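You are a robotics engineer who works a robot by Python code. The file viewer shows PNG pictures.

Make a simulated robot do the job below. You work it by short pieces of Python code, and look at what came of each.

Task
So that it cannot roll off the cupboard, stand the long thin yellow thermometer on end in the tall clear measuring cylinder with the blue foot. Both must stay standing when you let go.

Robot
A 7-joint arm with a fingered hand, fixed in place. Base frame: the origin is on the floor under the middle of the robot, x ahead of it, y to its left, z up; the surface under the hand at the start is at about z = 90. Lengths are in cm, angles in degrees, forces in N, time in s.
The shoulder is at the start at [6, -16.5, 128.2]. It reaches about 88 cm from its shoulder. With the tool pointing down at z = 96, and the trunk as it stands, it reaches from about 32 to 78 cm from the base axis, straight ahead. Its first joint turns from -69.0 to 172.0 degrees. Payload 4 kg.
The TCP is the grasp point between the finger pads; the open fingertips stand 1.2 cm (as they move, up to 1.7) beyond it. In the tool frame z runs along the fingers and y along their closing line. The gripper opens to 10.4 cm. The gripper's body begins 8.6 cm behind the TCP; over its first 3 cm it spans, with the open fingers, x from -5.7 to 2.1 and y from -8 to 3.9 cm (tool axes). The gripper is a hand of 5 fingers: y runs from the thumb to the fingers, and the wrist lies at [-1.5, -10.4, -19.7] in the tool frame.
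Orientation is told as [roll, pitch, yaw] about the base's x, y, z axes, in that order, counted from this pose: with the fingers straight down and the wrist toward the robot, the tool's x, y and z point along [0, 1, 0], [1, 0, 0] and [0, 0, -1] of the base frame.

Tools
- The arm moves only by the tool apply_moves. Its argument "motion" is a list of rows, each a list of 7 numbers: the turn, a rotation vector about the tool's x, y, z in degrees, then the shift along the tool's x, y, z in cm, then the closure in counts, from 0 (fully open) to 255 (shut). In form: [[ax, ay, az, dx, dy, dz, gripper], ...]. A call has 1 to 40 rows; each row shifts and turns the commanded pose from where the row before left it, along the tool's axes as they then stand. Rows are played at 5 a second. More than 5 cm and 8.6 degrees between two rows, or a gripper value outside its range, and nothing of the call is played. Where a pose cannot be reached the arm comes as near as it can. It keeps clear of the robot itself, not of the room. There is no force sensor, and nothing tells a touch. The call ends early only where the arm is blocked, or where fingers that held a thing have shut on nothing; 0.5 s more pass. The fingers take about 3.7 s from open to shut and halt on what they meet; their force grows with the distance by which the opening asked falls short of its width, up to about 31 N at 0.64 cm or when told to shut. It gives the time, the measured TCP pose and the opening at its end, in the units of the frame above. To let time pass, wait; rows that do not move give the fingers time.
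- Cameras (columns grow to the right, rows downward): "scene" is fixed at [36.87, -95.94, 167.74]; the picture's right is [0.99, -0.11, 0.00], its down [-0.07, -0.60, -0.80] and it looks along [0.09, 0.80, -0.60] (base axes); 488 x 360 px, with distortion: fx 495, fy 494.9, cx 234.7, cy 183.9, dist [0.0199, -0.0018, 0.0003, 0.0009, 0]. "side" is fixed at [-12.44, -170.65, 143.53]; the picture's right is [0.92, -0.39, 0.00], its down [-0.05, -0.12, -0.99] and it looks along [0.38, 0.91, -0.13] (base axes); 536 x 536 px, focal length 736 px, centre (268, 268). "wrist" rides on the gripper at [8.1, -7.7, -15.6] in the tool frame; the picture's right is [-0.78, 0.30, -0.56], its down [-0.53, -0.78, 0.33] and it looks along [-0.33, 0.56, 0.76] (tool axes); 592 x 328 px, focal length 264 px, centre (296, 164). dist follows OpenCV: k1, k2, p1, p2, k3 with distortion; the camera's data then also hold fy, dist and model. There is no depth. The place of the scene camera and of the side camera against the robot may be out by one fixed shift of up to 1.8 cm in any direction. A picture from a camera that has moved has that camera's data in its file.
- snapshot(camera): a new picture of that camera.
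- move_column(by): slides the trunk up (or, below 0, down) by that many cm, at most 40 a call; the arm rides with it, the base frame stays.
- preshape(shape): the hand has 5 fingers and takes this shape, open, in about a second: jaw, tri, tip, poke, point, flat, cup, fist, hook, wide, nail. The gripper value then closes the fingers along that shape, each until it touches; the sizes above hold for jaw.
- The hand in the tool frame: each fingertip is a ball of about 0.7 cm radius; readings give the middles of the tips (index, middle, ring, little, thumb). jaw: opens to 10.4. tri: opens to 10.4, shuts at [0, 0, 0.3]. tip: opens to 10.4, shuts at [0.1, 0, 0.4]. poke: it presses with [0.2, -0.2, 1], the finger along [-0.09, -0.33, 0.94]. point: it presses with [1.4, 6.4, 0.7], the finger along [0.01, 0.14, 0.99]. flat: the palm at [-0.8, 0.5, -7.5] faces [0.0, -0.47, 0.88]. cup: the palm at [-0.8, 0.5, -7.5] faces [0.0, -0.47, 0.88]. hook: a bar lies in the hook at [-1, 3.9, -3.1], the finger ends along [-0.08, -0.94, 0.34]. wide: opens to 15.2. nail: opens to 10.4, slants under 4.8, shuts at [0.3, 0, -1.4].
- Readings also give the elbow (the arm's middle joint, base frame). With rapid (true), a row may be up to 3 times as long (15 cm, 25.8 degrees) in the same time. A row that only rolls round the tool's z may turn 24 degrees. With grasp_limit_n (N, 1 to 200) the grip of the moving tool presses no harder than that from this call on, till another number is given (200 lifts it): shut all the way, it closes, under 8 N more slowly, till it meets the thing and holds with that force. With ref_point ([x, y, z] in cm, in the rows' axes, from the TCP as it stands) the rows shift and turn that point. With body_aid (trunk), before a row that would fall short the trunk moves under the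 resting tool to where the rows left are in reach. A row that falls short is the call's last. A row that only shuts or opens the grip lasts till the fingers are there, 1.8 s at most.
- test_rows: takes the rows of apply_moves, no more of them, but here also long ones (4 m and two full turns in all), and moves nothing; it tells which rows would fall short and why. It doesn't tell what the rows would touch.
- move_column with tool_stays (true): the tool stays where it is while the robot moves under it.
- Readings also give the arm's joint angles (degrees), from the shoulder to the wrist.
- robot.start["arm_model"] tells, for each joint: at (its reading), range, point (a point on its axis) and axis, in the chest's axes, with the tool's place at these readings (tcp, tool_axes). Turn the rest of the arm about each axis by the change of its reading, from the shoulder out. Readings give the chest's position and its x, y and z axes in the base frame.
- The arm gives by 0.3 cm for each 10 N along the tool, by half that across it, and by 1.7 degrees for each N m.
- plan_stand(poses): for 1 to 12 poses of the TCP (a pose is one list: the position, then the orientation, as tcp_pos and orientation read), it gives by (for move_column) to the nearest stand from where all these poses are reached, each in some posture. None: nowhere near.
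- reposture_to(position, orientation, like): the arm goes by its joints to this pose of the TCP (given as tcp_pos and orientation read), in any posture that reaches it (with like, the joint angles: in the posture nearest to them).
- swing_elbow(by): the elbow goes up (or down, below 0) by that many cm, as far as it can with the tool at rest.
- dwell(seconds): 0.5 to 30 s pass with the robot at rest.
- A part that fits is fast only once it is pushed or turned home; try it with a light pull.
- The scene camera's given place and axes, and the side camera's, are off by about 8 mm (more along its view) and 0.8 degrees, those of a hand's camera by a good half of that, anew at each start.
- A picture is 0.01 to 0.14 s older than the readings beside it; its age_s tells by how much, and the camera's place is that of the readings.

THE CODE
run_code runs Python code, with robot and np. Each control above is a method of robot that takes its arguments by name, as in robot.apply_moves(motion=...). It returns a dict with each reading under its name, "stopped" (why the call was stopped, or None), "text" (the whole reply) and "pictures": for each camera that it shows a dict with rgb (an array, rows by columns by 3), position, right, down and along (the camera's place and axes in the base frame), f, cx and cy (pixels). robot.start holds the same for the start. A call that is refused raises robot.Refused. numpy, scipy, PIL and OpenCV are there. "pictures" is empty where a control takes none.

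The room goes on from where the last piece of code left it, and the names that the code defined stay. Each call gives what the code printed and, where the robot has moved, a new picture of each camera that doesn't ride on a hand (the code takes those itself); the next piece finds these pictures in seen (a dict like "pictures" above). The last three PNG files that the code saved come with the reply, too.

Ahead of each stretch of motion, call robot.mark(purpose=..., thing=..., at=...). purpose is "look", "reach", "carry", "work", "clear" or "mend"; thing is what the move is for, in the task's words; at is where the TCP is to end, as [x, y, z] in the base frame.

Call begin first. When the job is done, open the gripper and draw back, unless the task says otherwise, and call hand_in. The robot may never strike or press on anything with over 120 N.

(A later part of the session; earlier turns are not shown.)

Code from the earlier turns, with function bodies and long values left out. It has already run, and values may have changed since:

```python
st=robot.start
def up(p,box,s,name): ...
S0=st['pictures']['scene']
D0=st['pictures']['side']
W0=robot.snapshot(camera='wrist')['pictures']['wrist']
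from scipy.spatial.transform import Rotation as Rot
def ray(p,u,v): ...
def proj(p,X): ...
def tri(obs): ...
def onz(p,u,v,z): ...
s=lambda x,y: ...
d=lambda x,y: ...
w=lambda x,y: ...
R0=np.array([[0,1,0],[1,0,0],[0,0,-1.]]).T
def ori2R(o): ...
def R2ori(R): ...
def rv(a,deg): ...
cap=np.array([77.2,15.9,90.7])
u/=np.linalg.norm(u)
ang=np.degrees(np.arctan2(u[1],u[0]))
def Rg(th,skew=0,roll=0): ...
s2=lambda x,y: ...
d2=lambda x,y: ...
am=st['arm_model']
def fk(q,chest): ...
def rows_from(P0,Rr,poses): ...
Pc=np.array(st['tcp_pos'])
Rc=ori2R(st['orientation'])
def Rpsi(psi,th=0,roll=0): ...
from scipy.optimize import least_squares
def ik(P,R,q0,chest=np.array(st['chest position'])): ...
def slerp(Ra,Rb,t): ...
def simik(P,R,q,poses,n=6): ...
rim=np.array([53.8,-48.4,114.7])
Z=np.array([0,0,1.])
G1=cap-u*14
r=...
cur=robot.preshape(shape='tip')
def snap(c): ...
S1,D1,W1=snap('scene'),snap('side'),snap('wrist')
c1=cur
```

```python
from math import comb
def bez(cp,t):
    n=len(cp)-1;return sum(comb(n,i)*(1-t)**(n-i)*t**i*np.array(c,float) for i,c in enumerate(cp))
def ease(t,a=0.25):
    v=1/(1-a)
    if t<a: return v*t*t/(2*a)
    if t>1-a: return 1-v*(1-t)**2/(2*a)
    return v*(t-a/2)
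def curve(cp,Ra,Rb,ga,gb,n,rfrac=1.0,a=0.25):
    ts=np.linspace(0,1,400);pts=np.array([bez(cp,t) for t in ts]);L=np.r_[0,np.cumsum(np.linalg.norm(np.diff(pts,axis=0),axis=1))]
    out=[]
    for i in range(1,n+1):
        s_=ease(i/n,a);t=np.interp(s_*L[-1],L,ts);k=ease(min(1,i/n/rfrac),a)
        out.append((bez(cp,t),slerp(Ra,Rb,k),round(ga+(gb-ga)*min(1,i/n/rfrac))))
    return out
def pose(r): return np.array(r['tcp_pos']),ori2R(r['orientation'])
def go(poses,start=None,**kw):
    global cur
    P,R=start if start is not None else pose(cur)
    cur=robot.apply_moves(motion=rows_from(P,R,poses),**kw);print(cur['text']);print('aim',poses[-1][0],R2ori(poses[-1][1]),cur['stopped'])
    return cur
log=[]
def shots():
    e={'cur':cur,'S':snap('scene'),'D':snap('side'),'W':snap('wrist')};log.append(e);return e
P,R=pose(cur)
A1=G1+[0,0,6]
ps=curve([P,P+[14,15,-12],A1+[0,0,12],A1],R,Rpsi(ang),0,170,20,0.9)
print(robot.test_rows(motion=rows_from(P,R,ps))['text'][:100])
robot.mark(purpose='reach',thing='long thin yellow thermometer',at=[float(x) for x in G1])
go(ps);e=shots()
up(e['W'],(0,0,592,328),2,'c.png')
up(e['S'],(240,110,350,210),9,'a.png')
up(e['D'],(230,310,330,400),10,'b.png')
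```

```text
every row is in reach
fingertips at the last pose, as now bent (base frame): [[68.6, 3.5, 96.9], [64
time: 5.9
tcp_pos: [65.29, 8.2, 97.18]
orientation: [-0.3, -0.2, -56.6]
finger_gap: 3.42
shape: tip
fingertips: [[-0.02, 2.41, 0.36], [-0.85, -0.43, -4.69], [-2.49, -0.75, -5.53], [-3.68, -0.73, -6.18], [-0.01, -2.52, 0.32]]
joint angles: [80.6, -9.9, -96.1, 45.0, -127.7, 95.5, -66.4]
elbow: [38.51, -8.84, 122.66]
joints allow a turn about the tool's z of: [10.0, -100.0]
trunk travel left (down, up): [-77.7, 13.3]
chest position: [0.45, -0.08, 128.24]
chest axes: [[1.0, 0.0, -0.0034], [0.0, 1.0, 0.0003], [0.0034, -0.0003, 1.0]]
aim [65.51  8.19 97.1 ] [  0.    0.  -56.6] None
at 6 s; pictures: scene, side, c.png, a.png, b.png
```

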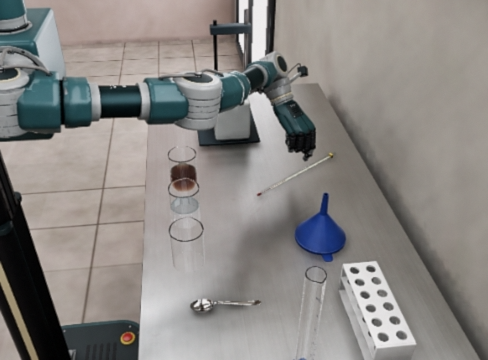

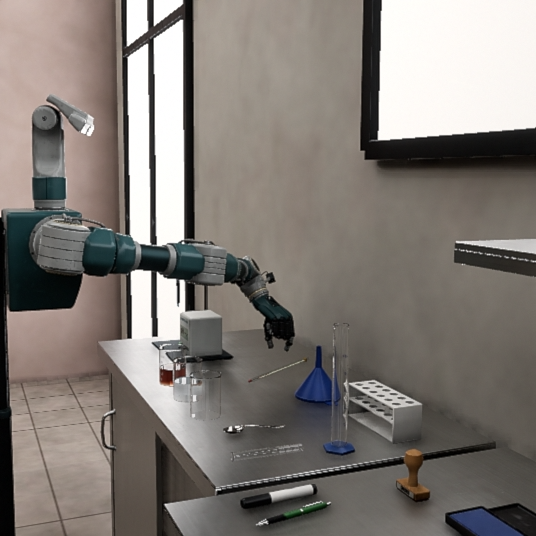

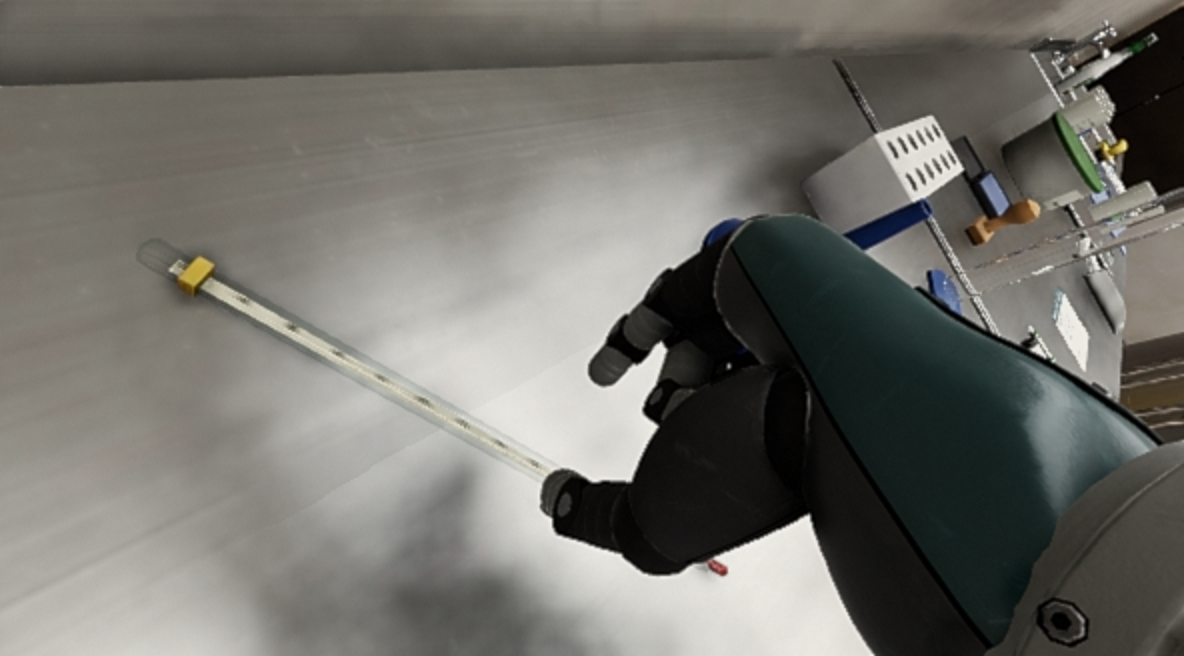

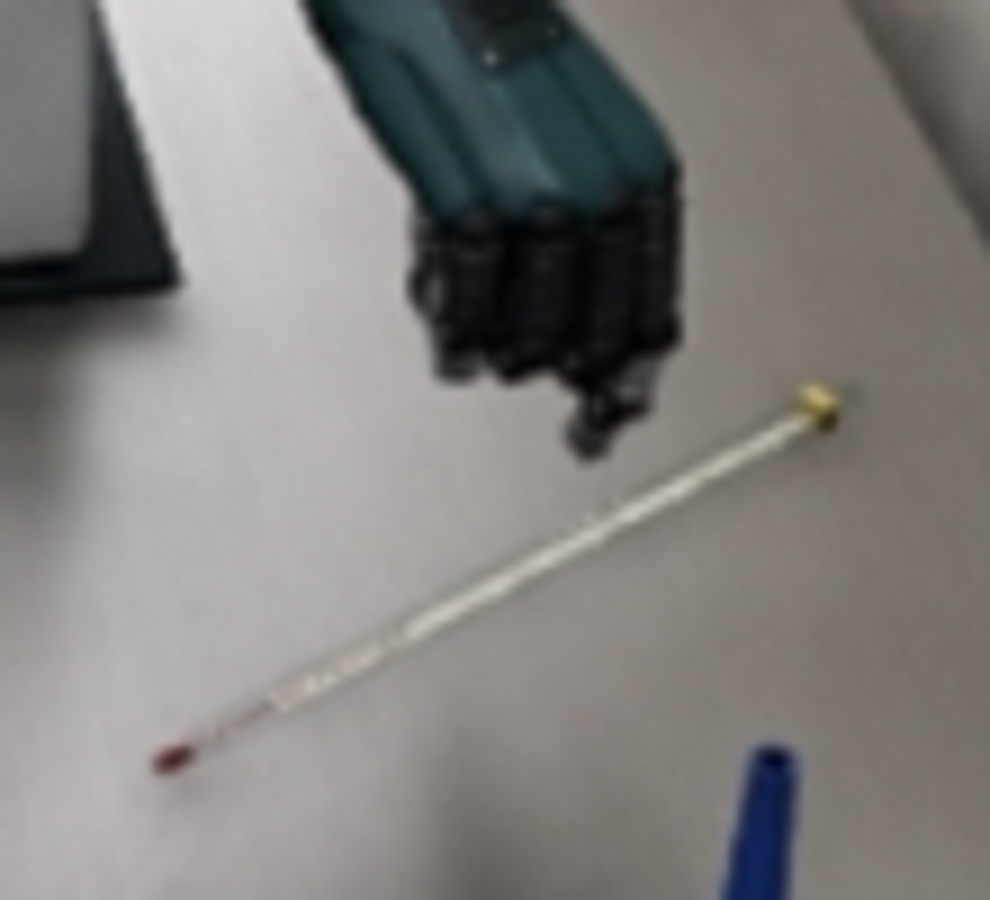

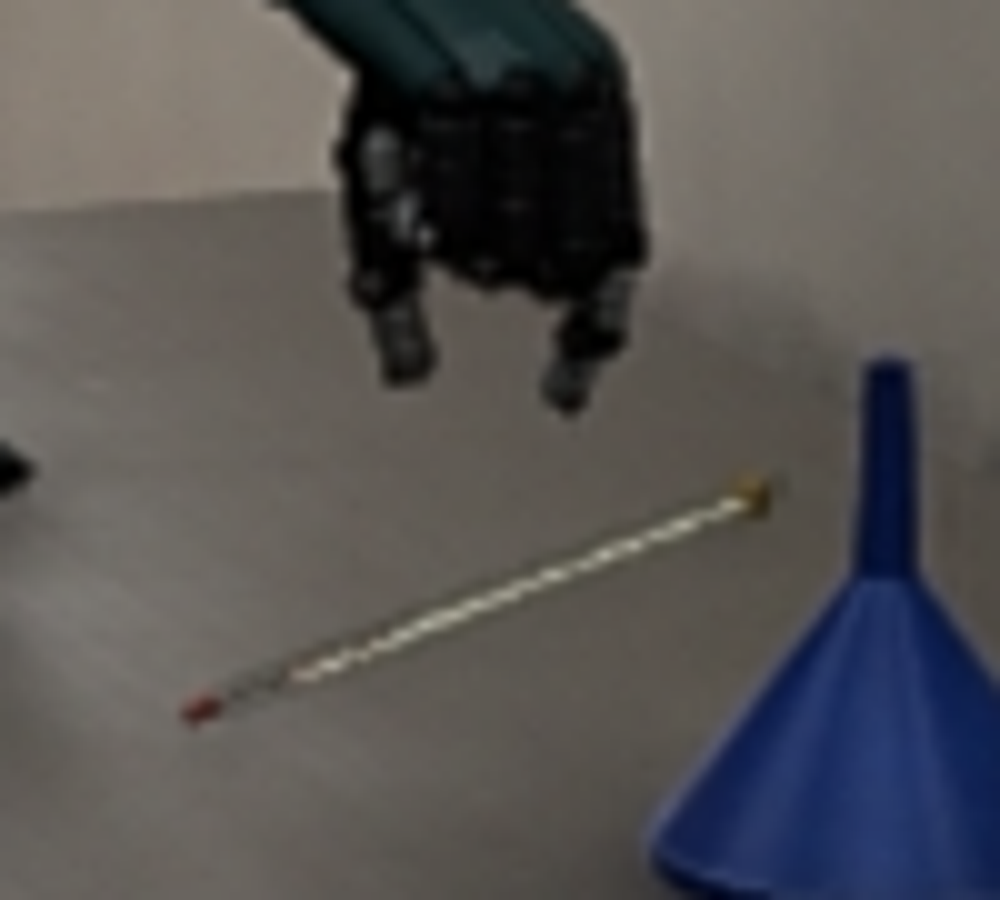

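```python
E0=log[0]
up(E0['W'],(390,40,592,175),6,'a.png')
up(W0,(190,130,350,235),7,'b.png')
up(E0['W'],(55,105,155,170),10,'c.png')
def tips(r):
    P,R=pose(r);return [P+R@np.array(t) for t in r['fingertips']]
for nm,p,r in [('S1',S1,c1),('D1',D1,c1),('W1',W1,c1),('S',E0['S'],cur),('D',E0['D'],cur),('W',E0['W'],cur)]:
    T=tips(r);print(nm,proj(p,T[0]),proj(p,T[4]))
```

```text
S1 [248.24  53.25] [178.79  55.71]
D1 [251.21 210.06] [201.61 210.44]
W1 [311.38 151.81] [262.75 299.29]
S [306.43 159.92] [292.7  151.69]
D [285.32 347.71] [270.1  345.25]
W [304.08 188.01] [283.94 248.55]
at 6 s; pictures: a.png, b.png, c.png
```

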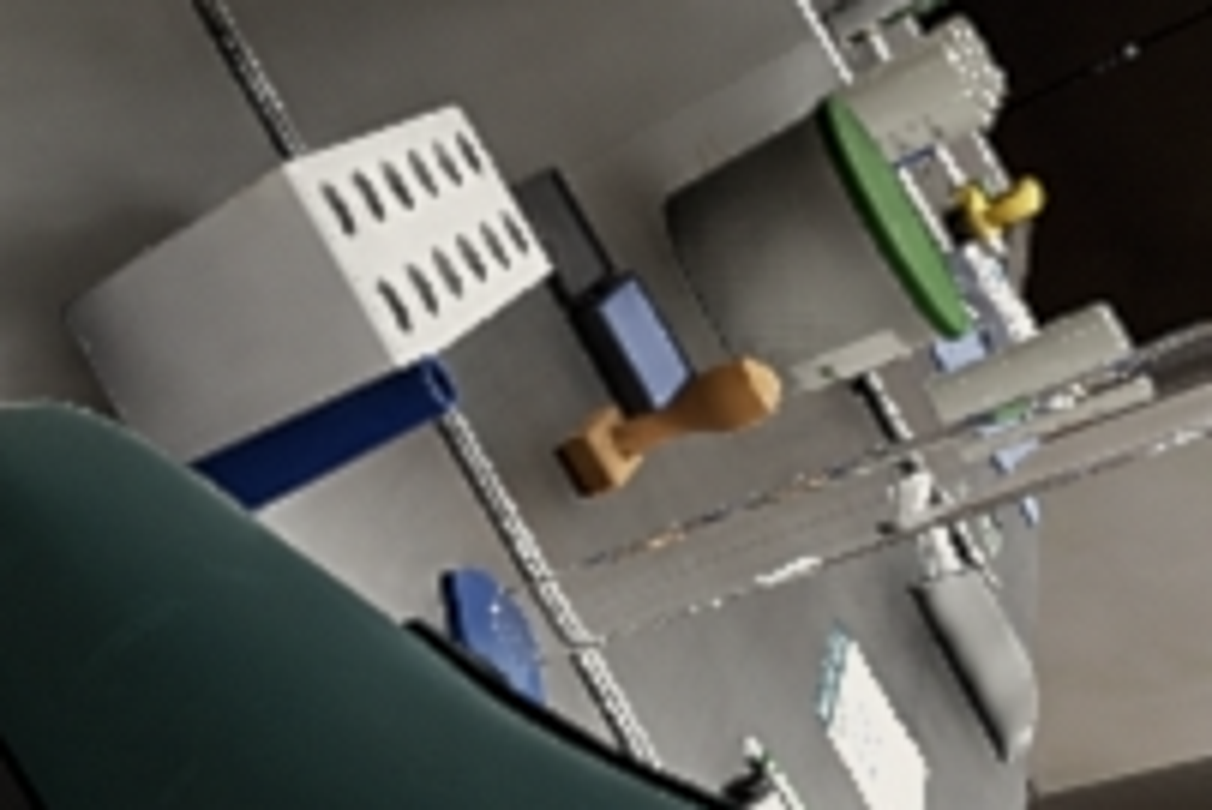

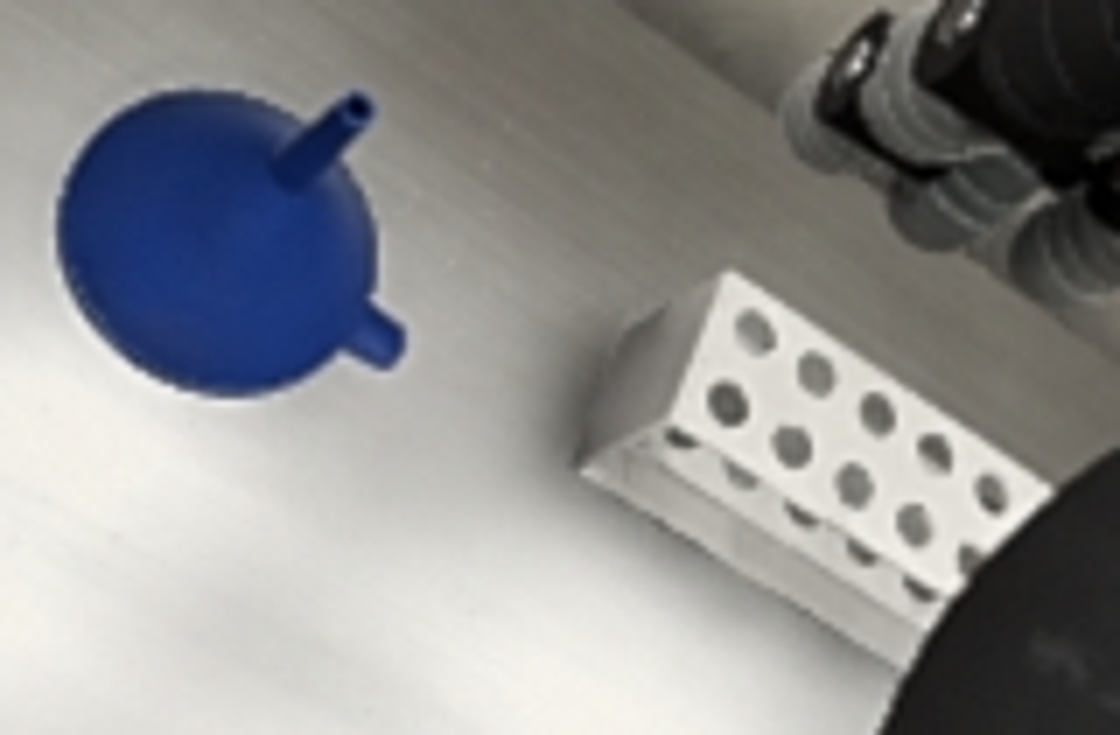

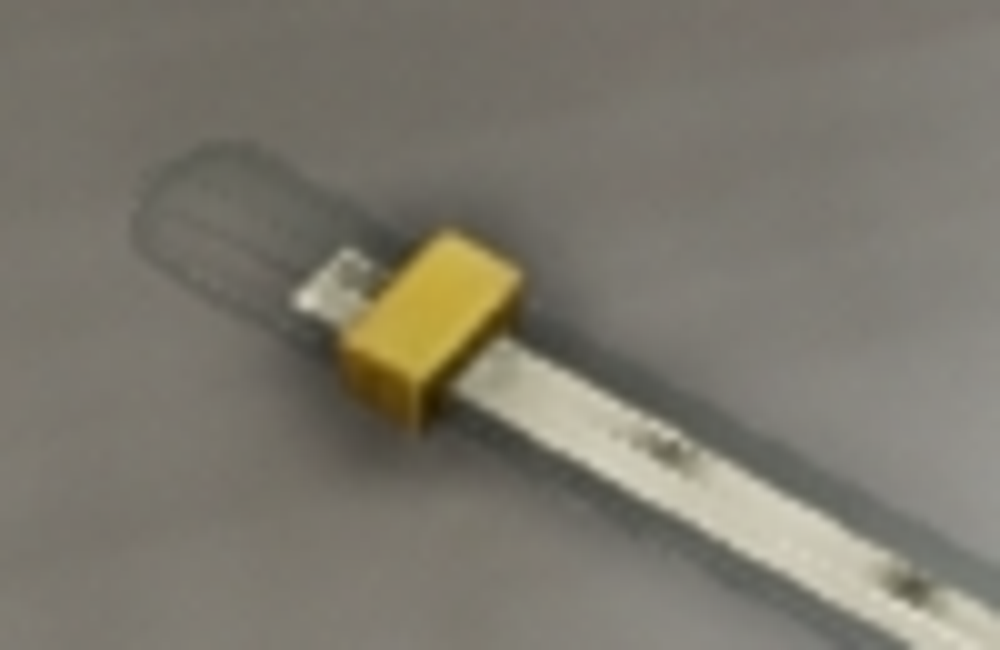

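```python
def px(x0,y0,s): return lambda x,y:(x0+x/s,y0+y/s)
sA=px(130,60,3);dA=px(130,290,4);wA=px(0,0,2);sB=px(245,140,10);wB=px(86,35,7);wC=px(190,130,7);vA=px(390,40,6);vB=px(55,105,10);dB=px(230,310,10);sC=px(240,110,9)
V=E0['W']
OBS={ 'bulb':[('S',S0,sB(143,544)),('D',D0,dB(201,710)),('W',W0,wB(278,898)),('W',V,wA(718,567))],
 'cap':[('S',S0,sB(859,152)),('D',D0,dB(750,497)),('W',W0,wB(285,121)),('W',V,vB(432,331))],
 'funnel':[('S',S0,sB(810,544)),('D',D0,dB(888,362)),('W',W0,wC(358,108)),('W',V,vA(438,383))],
 'rackBL':[('S',S0,sA(639,612)),('W',W0,wC(669,417)),('W',V,vA(398,366))],
 'rackBR':[('S',S0,sA(739,602)),('D',D0,dA(977,359)),('W',W0,wC(727,269)),('W',V,vA(283,165))],
 'rackFR':[('S',S0,sA(858,852)),('D',D0,dA(1168,457)),('W',V,vA(457,103))],
 'rackFL':[('S',S0,sA(738,865)),('D',D0,dA(1055,474)),('W',V,vA(553,267))],
 'h1':[('S',S0,sA(673,631)),('D',D0,dA(917,378)),('W',W0,wC(728,404)),('W',V,vA(394,306))],
 'h2':[('S',S0,sA(722,626)),('D',D0,dA(968,372)),('W',W0,wC(755,332)),('W',V,vA(338,211))],
 'h3':[('S',S0,sA(794,781)),('D',D0,dA(1086,432)),('W',W0,wC(992,494)),('W',V,vA(449,162))],
 'stamp':[('D',D0,dA(1135,670)),('W',W0,wA(773,585)),('W',V,vA(745,392))],
 'beaker':[('S',S0,sA(168,508)),('D',D0,dA(302,337)),('W',W0,wA(356,603))],
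}
T1=tips(c1);T2=tips(E0['cur'])
sD=px(160,0,8);dC=px(200,140,10);wD=px(230,90,4)
KN=[(T1[0],'S',S0,sD(700,414)),(T1[4],'S',S0,sD(138,432)),(T1[0],'D',D0,dC(527,710)),(T1[4],'W',W1,wD(128,860)),(T1[0],'W',W1,wD(335,246)),
    (T2[0],'S',S0,sC(588,438)),(T2[0],'D',D0,dB(566,388)),(T2[4],'D',D0,dB(410,358)),(T2[0],'W',V,wA(604,370)),(T2[4],'W',V,wA(561,494))]
def corr(k,p,x=None):
    x=CX if x is None else x
    c=x[{'S':0,'D':6,'W':12}[k]:][:6]
    A=np.array([p['right'],p['down'],p['along']]).T
    q=dict(p);q['position']=p['position']+A@c[:3]+(x[18:21] if k!='W' else 0)
    A=A@Rot.from_rotvec(np.radians(c[3:])).as_matrix();q['right'],q['down'],q['along']=A.T
    return q
def BA():
    global CX,PT
    names=list(OBS)
    x0=np.r_[np.zeros(21),np.concatenate([tri([(p,*uv) for k,p,uv in OBS[n]])[0] for n in names])]
    sig=np.r_[[.5,.5,.9,.5,.5,.5]*2,[.3,.3,.4,.3,.3,.3],[.7]*3]
    def f(x):
        r=[x[:21]/sig]
        for i,n in enumerate(names):
            for k,p,uv in OBS[n]: r.append((proj(corr(k,p,x),x[21+3*i:24+3*i])-uv)/(.7 if k=='W' else .4))
        for X,k,p,uv in KN: r.append((proj(corr(k,p,x),X)-uv)/(2.5 if k=='W' else .7))
        return np.concatenate(r)
    s_=least_squares(f,x0);CX=s_.x[:21];sd=np.sqrt(np.diag(np.linalg.inv(s_.jac.T@s_.jac)))
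    PT={n:s_.x[21+3*i:24+3*i] for i,n in enumerate(names)}
    print(CX,np.sqrt(np.mean(s_.fun**2)),np.abs(s_.fun).max())
    for i,n in enumerate(names): print(n,PT[n],sd[21+3*i:24+3*i])
    print(s_.fun[-2*len(KN):])
BA()
Vc=corr('W',V);zc=PT['cap'][2]
cs=[onz(Vc,*vB(*q),zc+.6) for q in [(450,230),(524,275),(417,375),(342,337)]]
print([np.linalg.norm(cs[i]-cs[i-1]) for i in range(4)])
top=onz(Vc,*vB(148,180),zc);print('top',np.linalg.norm(top-PT['cap']),'bulb',np.linalg.norm(PT['bulb']-PT['cap']))
dd=(PT['cap']-Vc['position'])@Vc['along'];print('cm/px',dd/264.5)
print('rim',tri([(corr('S',S0),*sA(558,643)),(corr('D',D0),*dA(845,139))]))
print('rack foot',tri([(corr('S',S0),*sA(627,692)),(corr('W',W0),*wC(581,469))]))
```

```text
[-0.19 -0.17  0.05  0.04  0.37  0.35  0.18  0.32 -1.19  0.29 -0.12 -0.41
  0.14  0.09  0.21  0.07 -0.3  -0.18 -0.33 -0.6  -0.27] 0.5065053282990275 2.0856315069378524
bulb [54.18  0.67 90.49] [0.09 0.12 0.1 ]
cap [76.99 15.72 90.6 ] [0.09 0.08 0.15]
funnel [ 65.52 -16.02 102.42] [0.09 0.13 0.11]
rackBL [ 65.29 -31.54  97.31] [0.12 0.14 0.14]
rackBR [ 71.9  -31.5   97.41] [0.12 0.14 0.14]
rackFR [ 71.84 -50.45  97.32] [0.16 0.17 0.18]
rackFL [ 65.06 -50.5   97.28] [0.16 0.18 0.17]
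h1 [ 66.88 -33.48  97.41] [0.12 0.14 0.14]
h2 [ 70.11 -33.46  97.42] [0.12 0.14 0.14]
h3 [ 70.09 -45.58  97.43] [0.15 0.16 0.16]
stamp [ 55.41 -72.14  96.38] [0.21 0.24 0.2 ]
beaker [ 35.38 -20.12  99.4 ] [0.11 0.15 0.12]
[-0.91 -0.39  0.63  0.28  0.23  0.61 -0.41 -2.09 -0.97 -0.19 -1.02 -0.63
 -1.25 -0.48 -0.5   0.22  0.68  0.99  0.95  0.61]
[np.float64(1.0576341214475273), np.float64(0.5357414870702458), np.float64(1.020056845660004), np.float64(0.49310655171568196)]
top 1.9134199873009867 bulb 27.328416781847686
cm/px 0.0724958005433225
rim (array([ 53.61, -49.18, 114.84]), [0.04, 0.04])
rack foot (array([ 65.25, -32.03,  90.21]), [0.04, 0.04])
at 6 s; pictures: none, as the robot has not moved
```

```python
u=PT['cap']-PT['bulb'];u[2]=0;u/=np.linalg.norm(u);ang=np.degrees(np.arctan2(u[1],u[0]))
G1=PT['cap']-13.8*u;G1[2]=91.1
P,R=pose(cur)
ps=curve([P,G1],R,Rpsi(ang),170,200,6,1.0,0.35)+[(G1,Rpsi(ang),255)]
robot.mark(purpose='reach',thing='long thin yellow thermometer',at=[float(x) for x in G1])
go(ps,grasp_limit_n=6);e=shots()
up(e['W'],(0,0,592,328),2,'c.png')
up(e['W'],(240,160,360,260),8,'a.png')
up(e['D'],(230,310,330,400),10,'b.png')
```

```text
time: 9.1
tcp_pos: [65.65, 8.2, 91.23]
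orientation: [0.3, -0.1, -56.7]
finger_gap: 0.81
shape: tip
fingertips: [[0.11, 0.98, 0.43], [-0.87, -0.3, -5.13], [-2.52, -0.77, -5.93], [-3.6, -0.73, -6.66], [-0.06, -1.0, 0.22]]
joint angles: [75.0, -13.1, -99.1, 37.0, -129.6, 88.6, -66.1]
elbow: [37.46, -6.8, 119.54]
joints allow a turn about the tool's z of: [10.0, -100.0]
trunk travel left (down, up): [-77.7, 13.3]
chest position: [0.42, -0.09, 128.24]
chest axes: [[1.0, 0.0, -0.0031], [0.0, 1.0, 0.0003], [0.0031, -0.0003, 1.0]]
aim [65.47  8.12 91.1 ] [  0.    0.  -56.6] None
at 9 s; pictures: scene, side, c.png, a.png, b.png
```

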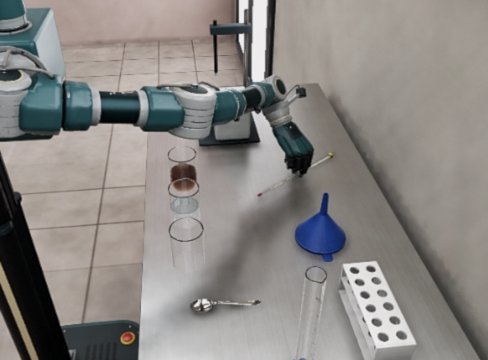

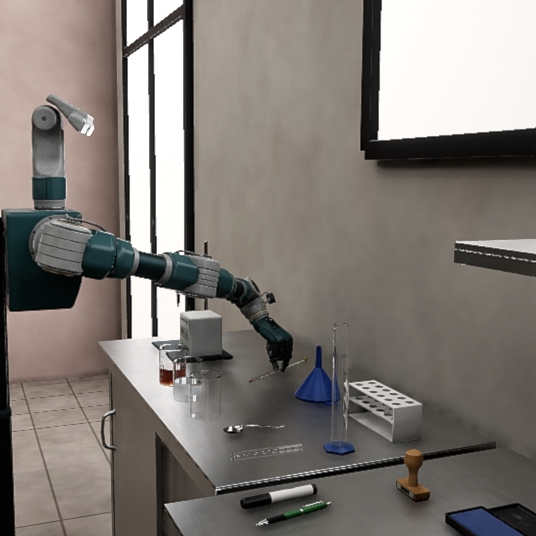

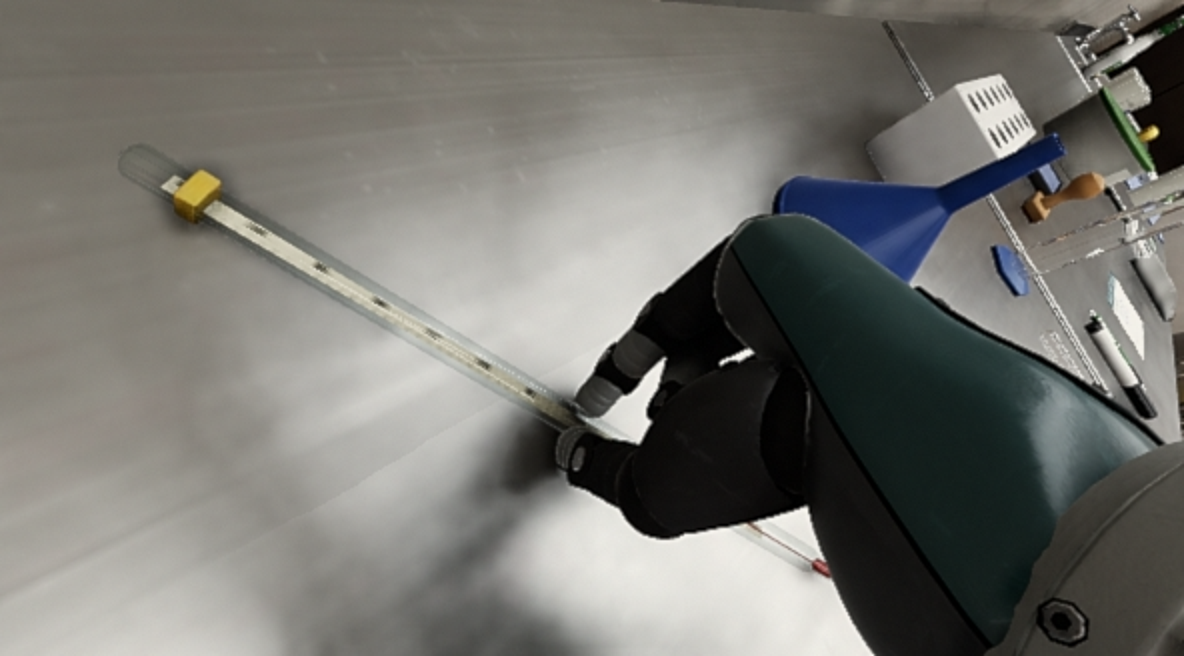

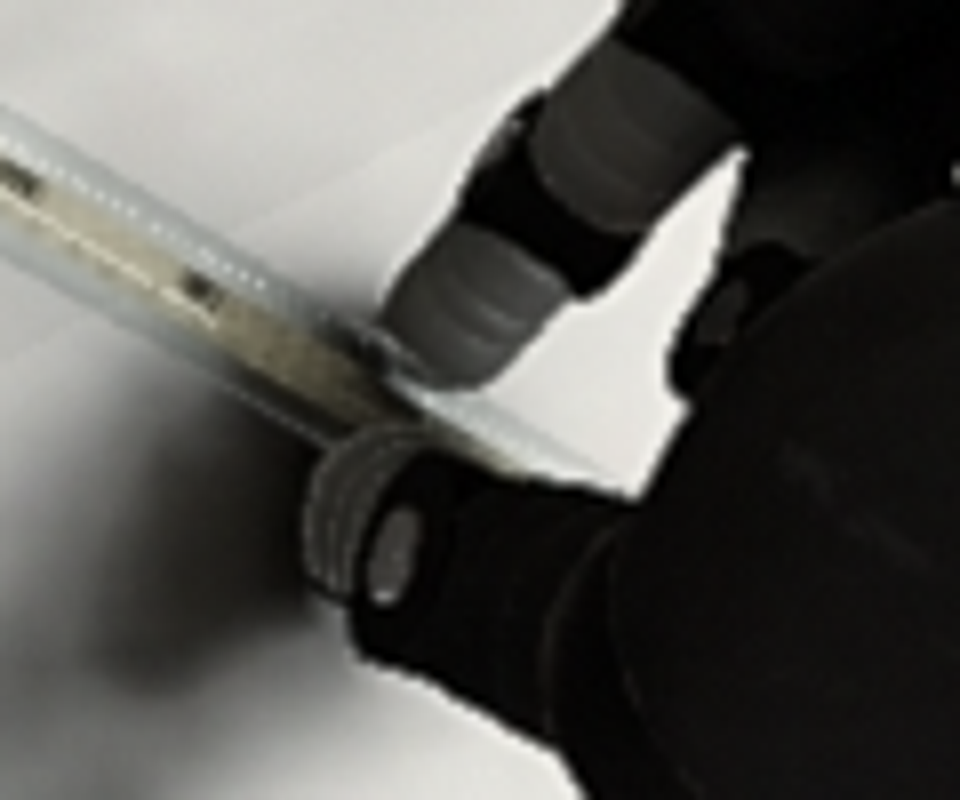

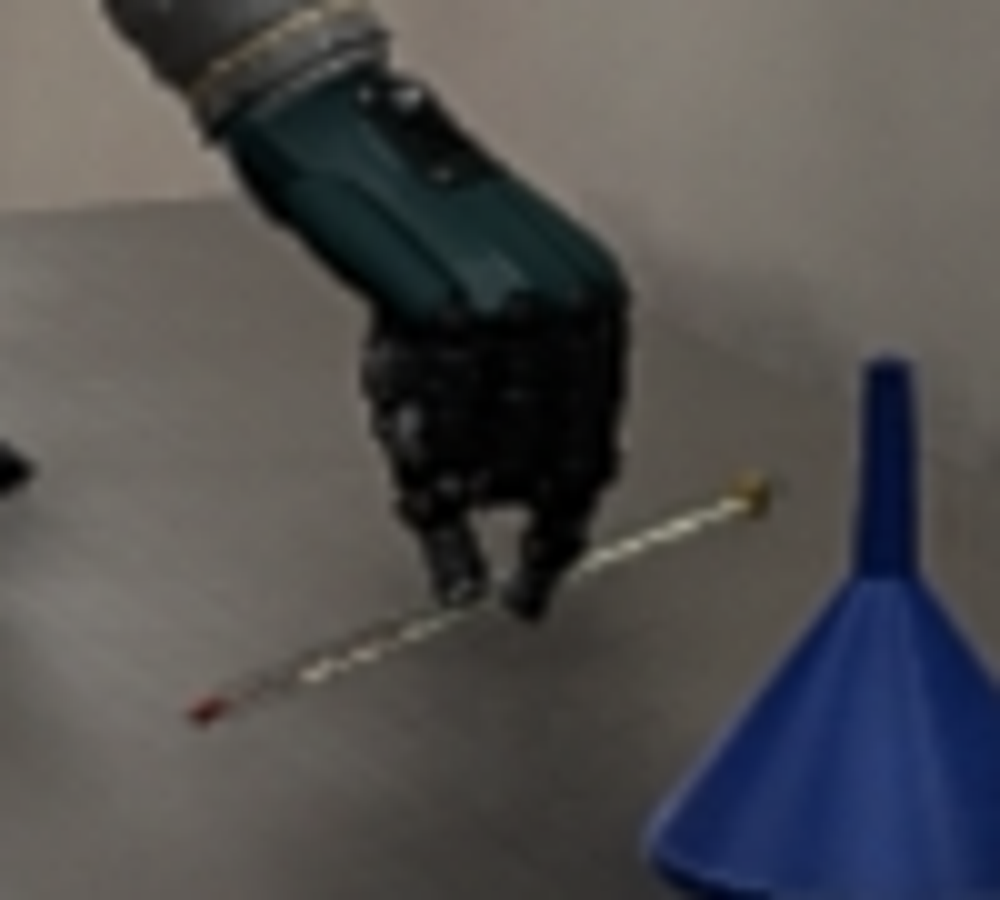

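```python
def compose(P,R,rows):
    for r in rows:
        P=P+R@np.array(r[3:6]);R=R@Rot.from_rotvec(np.radians(r[:3])).as_matrix()
    return P,R
cmd=compose(A1,Rpsi(33.4004),rows_from(*pose(log[0]['cur']),ps));print(cmd[0],R2ori(cmd[1]))
def go(poses,**kw):
    global cur,cmd
    cur=robot.apply_moves(motion=rows_from(*cmd,poses),**kw);print(cur['text']);print('aim',poses[-1][0],R2ori(poses[-1][1]),cur['stopped'])
    cmd=(np.array(poses[-1][0]),poses[-1][1]) if not cur['stopped'] else pose(cur)
def test(poses): print(robot.test_rows(motion=rows_from(*cmd,poses))['text'].split('fingertips')[0])
P,R=cmd
M=np.array([54,-4,91.2])
ps=curve([P,P+[0,0,1.6],M+[3,3.5,1.5],M+[0,0,0.8]],R,Rpsi(70),255,255,13,1.0,0.35)
test(ps)
robot.mark(purpose='carry',thing='long thin yellow thermometer',at=[float(x) for x in M])
go(ps);e=shots()
up(e['W'],(0,0,592,328),2,'c.png')
up(e['W'],(240,160,360,260),8,'a.png')
up(e['D'],(200,320,310,420),9,'b.png')
```

```text
[65.71  8.15 91.02] [  0.3    0.2  -56.59]
every row is in reach

time: 12.8
tcp_pos: [53.84, -3.92, 92.22]
orientation: [0.2, -0.1, -20.0]
finger_gap: 0.8
shape: tip
fingertips: [[0.11, 0.98, 0.43], [-0.85, -0.17, -5.96], [-2.52, -0.57, -6.69], [-3.76, -0.46, -7.11], [-0.06, -1.0, 0.22]]
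joint angles: [79.4, 28.6, -105.9, 105.2, -142.1, 82.1, -71.4]
elbow: [36.1, -31.18, 121.81]
joints allow a turn about the tool's z of: [280.0, -70.0]
trunk travel left (down, up): [-77.7, 13.3]
chest position: [0.36, -0.38, 128.35]
chest axes: [[1.0, 0.0, -0.0029], [0.0, 1.0, 0.0018], [0.0029, -0.0018, 1.0]]
aim [54. -4. 92.] [  0.   0. -20.] None
at 13 s; pictures: scene, side, c.png, a.png, b.png
```

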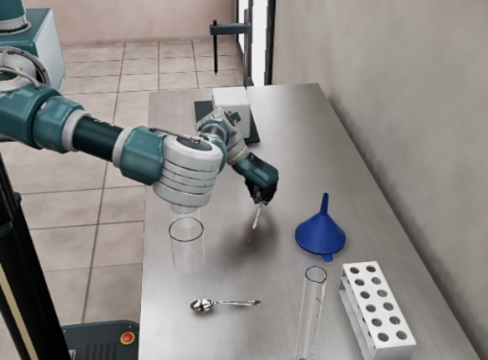

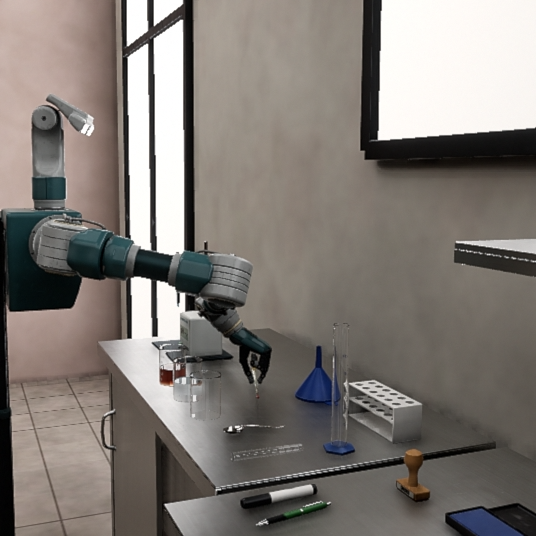

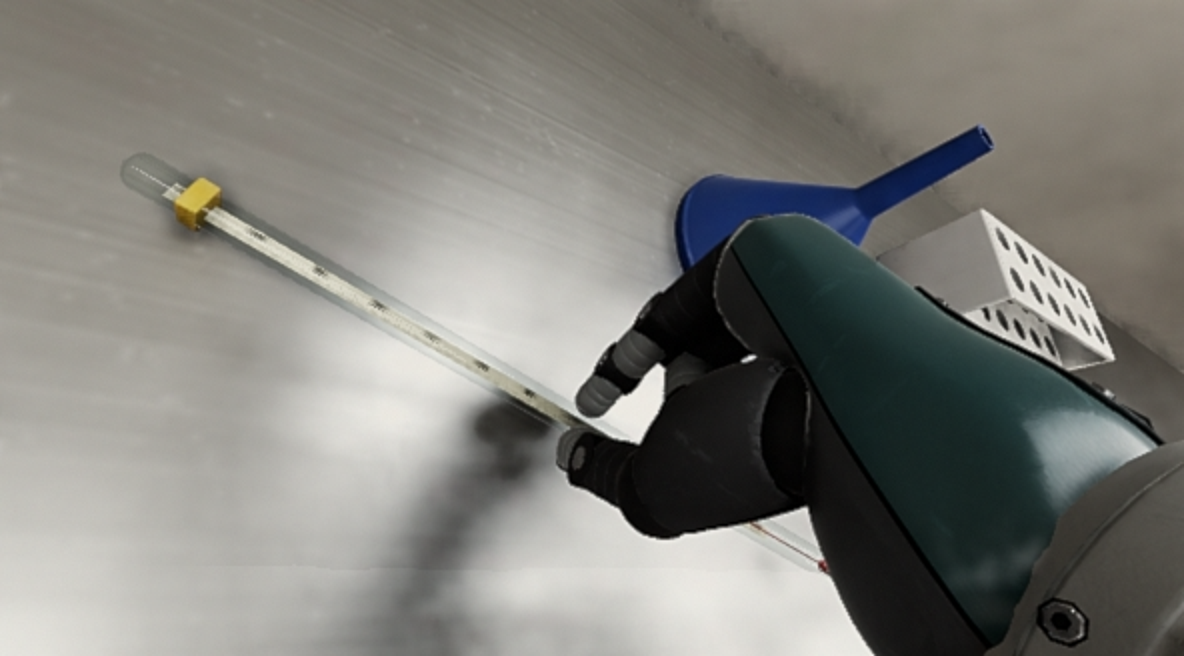

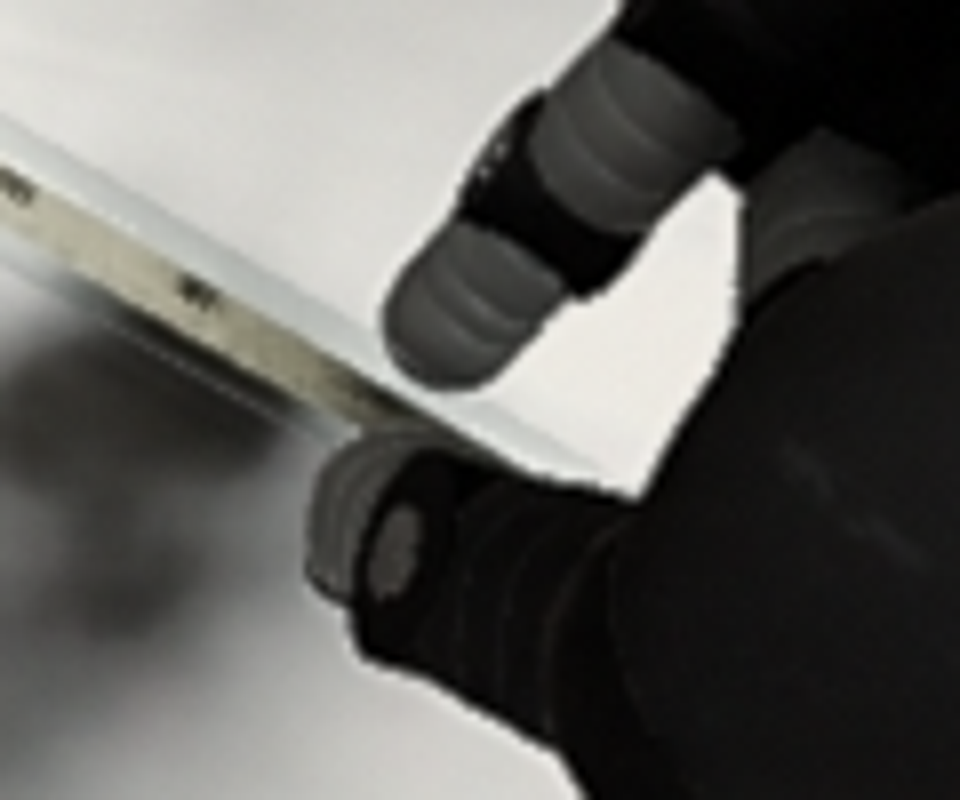

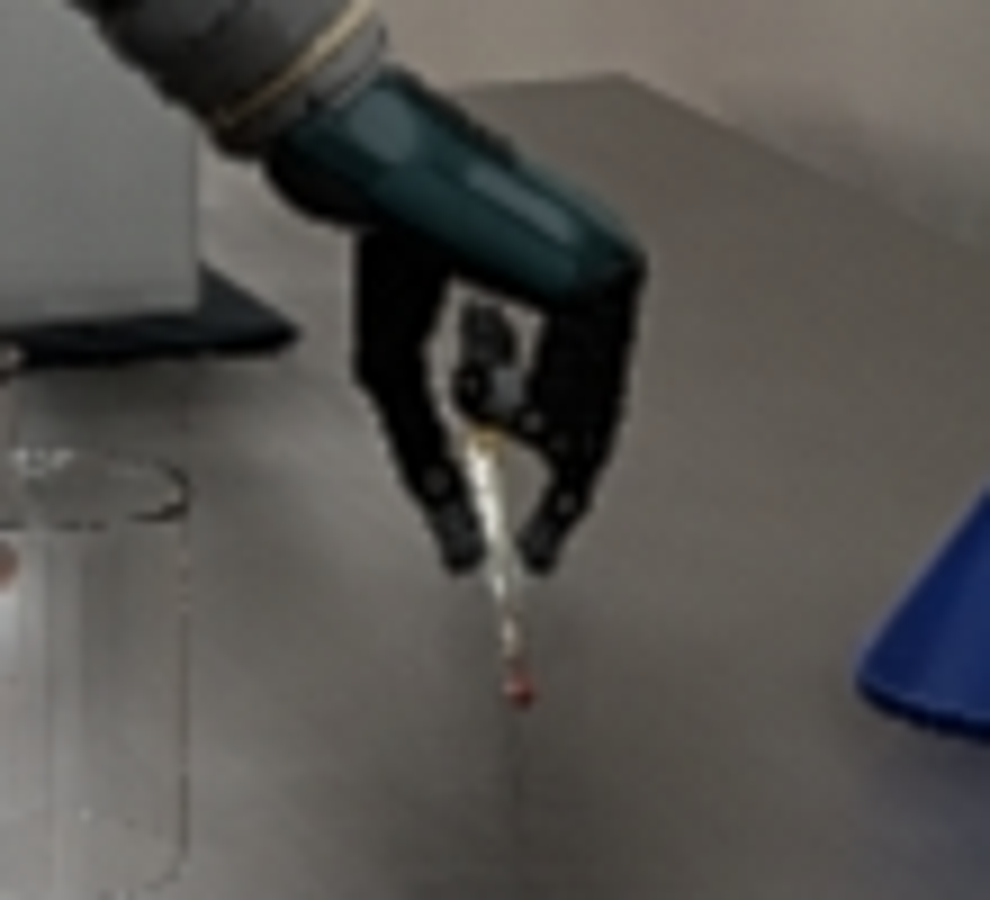

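```python
Wc=corr('W',e['W'])
capn=onz(Wc,*wA(198,204),91.2);bn=tri([(Wc,*wA(826,568)),(corr('D',e['D']),200+518/9,320+690/9)]);print(capn,bn)
u2=capn-bn[0];u2[2]=0;u2/=np.linalg.norm(u2);psi=np.degrees(np.arctan2(u2[1],u2[0]));print(psi)
P,R=cmd
Pd=P.copy();Pd[2]=91.1
robot.mark(purpose='carry',thing='long thin yellow thermometer',at=[float(x) for x in Pd])
go([(P+(Pd-P)*.6,R,255),(Pd,R,255),(Pd,R,190)])
G2=capn-1.0*u2;G2[2]=91.05
robot.mark(purpose='reach',thing='long thin yellow thermometer',at=[float(x) for x in G2])
go(curve([Pd,Pd+2*u2+[0,0,1.0],G2-3*u2+[0,0,1.2],G2+[0,0,0.8]],R,Rpsi(psi,-8),190,190,8,1.0,0.35));e=shots()
up(e['W'],(0,0,592,328),2,'c.png')
up(e['W'],(240,160,360,260),8,'a.png')
up(e['D'],(200,320,310,420),9,'b.png')
```

```text
[58.49  8.86 91.2 ] (array([ 49.37, -16.67,  91.81]), [0.08, 0.08])
70.34384048488589
time: 14.9
tcp_pos: [53.97, -4.07, 91.33]
orientation: [0.2, -0.1, -20.0]
finger_gap: 2.8
shape: tip
fingertips: [[0.02, 2.13, 0.38], [-0.87, -0.29, -4.93], [-2.52, -0.67, -5.72], [-3.69, -0.81, -6.23], [0.07, -2.06, 0.34]]
joint angles: [78.6, 28.5, -106.4, 104.5, -143.0, 81.4, -71.1]
elbow: [36.43, -30.86, 121.68]
joints allow a turn about the tool's z of: [280.0, -70.0]
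trunk travel left (down, up): [-77.7, 13.3]
chest position: [0.35, -0.38, 128.35]
chest axes: [[1.0, 0.0, -0.0028], [0.0, 1.0, 0.0019], [0.0028, -0.0019, 1.0]]
aim [54.  -4.  91.1] [  0.   0. -20.] None
time: 16.9
tcp_pos: [57.98, 8.03, 91.85]
orientation: [-7.9, 0.1, -19.6]
finger_gap: 2.81
shape: tip
fingertips: [[0.02, 2.13, 0.38], [-0.93, -0.35, -4.66], [-2.57, -0.68, -5.65], [-3.69, -0.81, -6.23], [0.07, -2.06, 0.34]]
joint angles: [79.0, 3.2, -104.3, 77.4, -133.9, 86.5, -79.8]
elbow: [38.99, -16.47, 121.44]
joints allow a turn about the tool's z of: [60.0, -70.0]
trunk travel left (down, up): [-77.7, 13.3]
chest position: [0.37, -0.09, 128.2]
chest axes: [[1.0, 0.0, -0.0031], [0.0, 1.0, 0.0008], [0.0031, -0.0008, 1.0]]
aim [58.15  7.92 91.85] [ -8.     0.   -19.66] None
at 17 s; pictures: scene, side, c.png, a.png, b.png
```

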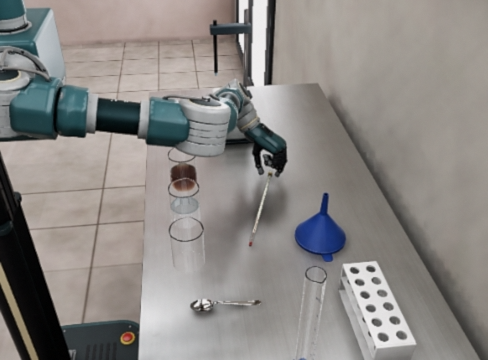

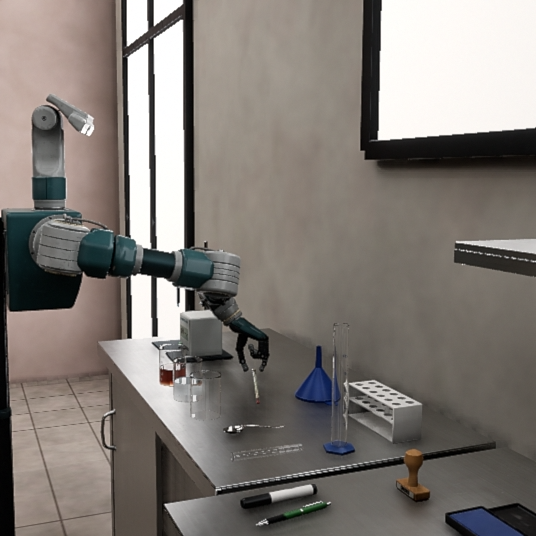

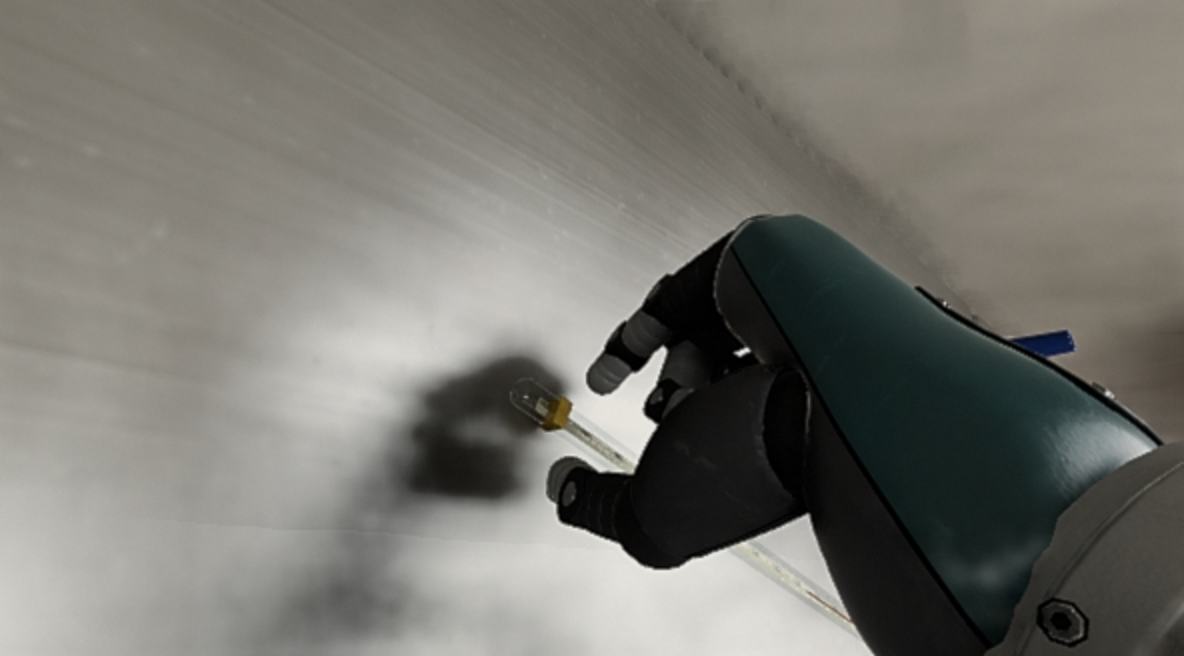

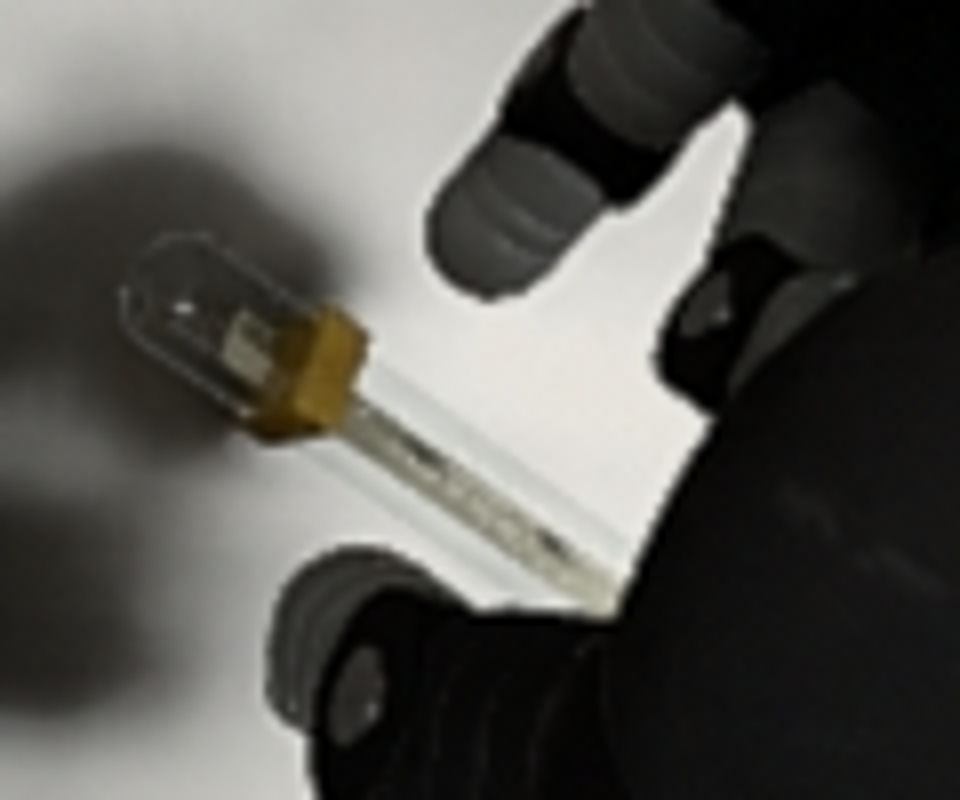

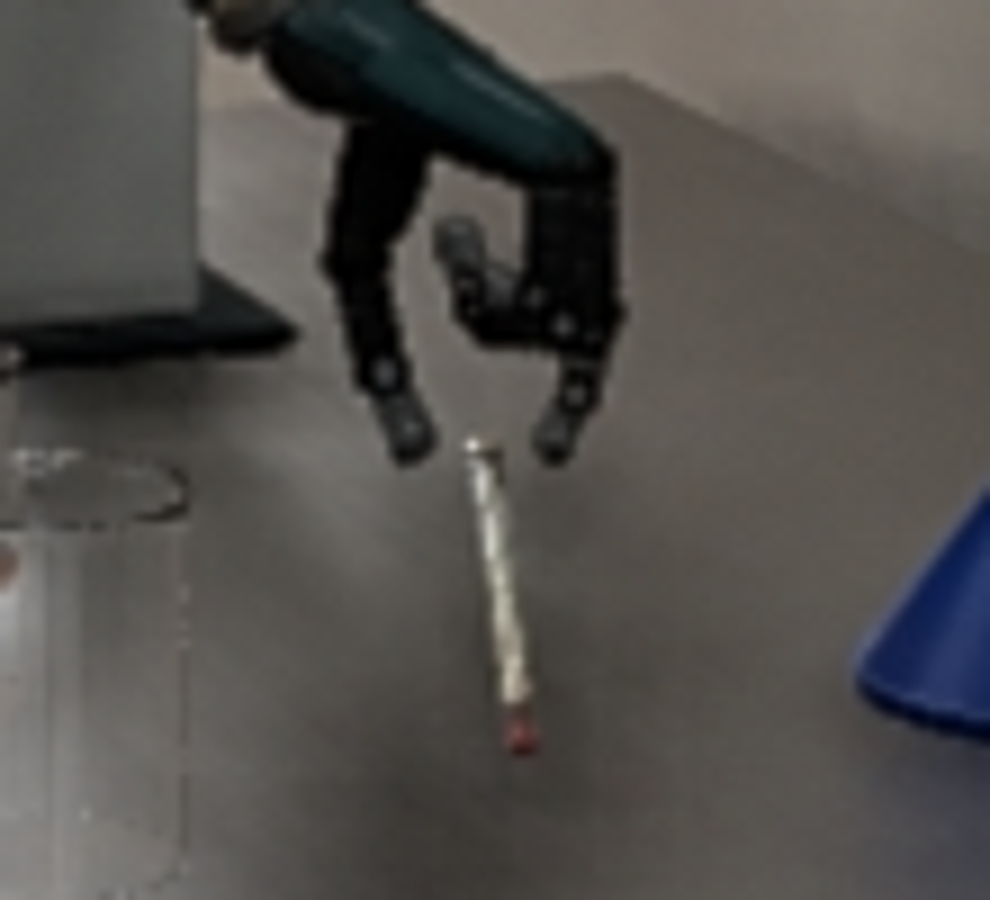

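```python
Wc=corr('W',e['W']);wE=px(240,160,8)
c2=onz(Wc,*wE(305,374),90.53);b2=onz(Wc,*wA(850,622),90.5);print(c2,b2)
u2=c2-b2;u2[2]=0;u2/=np.linalg.norm(u2);psi=np.degrees(np.arctan2(u2[1],u2[0]));print(psi)
G2=c2-0.9*u2;G2[2]=90.92;print(G2)
assert np.linalg.norm((G2-cmd[0])[:2])<0.8 and abs(psi-70)<4
P,R=cmd;R2=Rpsi(psi,-8)
robot.mark(purpose='reach',thing='long thin yellow thermometer',at=[float(x) for x in G2])
go([(P+(G2-P)*.6,R2,198),(G2,R2,206),(G2,R2,255)],grasp_limit_n=7.5);e=shots()
up(e['W'],(0,0,592,328),2,'c.png')
up(e['W'],(240,160,360,260),8,'a.png')
up(e['D'],(200,320,310,420),9,'b.png')
```

```text
[58.51  8.65 90.53] [ 50.97 -12.59  90.5 ]
70.4593093370497
[58.21  7.81 90.92]
time: 19.2
tcp_pos: [58.18, 7.96, 91.32]
orientation: [-7.8, -0.2, -19.5]
finger_gap: 0.59
shape: tip
fingertips: [[0.06, 0.95, 0.38], [-0.95, -0.25, -5.2], [-2.48, -0.6, -6.06], [-3.59, -0.79, -6.54], [-0.08, -1.07, 0.31]]
joint angles: [78.4, 3.2, -104.8, 76.7, -134.6, 85.7, -79.6]
elbow: [39.18, -16.33, 120.93]
joints allow a turn about the tool's z of: [60.0, -70.0]
trunk travel left (down, up): [-77.7, 13.3]
chest position: [0.17, -0.04, 128.32]
chest axes: [[1.0, -0.0002, -0.0025], [0.0002, 1.0, 0.001], [0.0025, -0.001, 1.0]]
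aim [58.21  7.81 90.92] [ -8.    -0.   -19.54] None
at 19 s; pictures: scene, side, c.png, a.png, b.png
```

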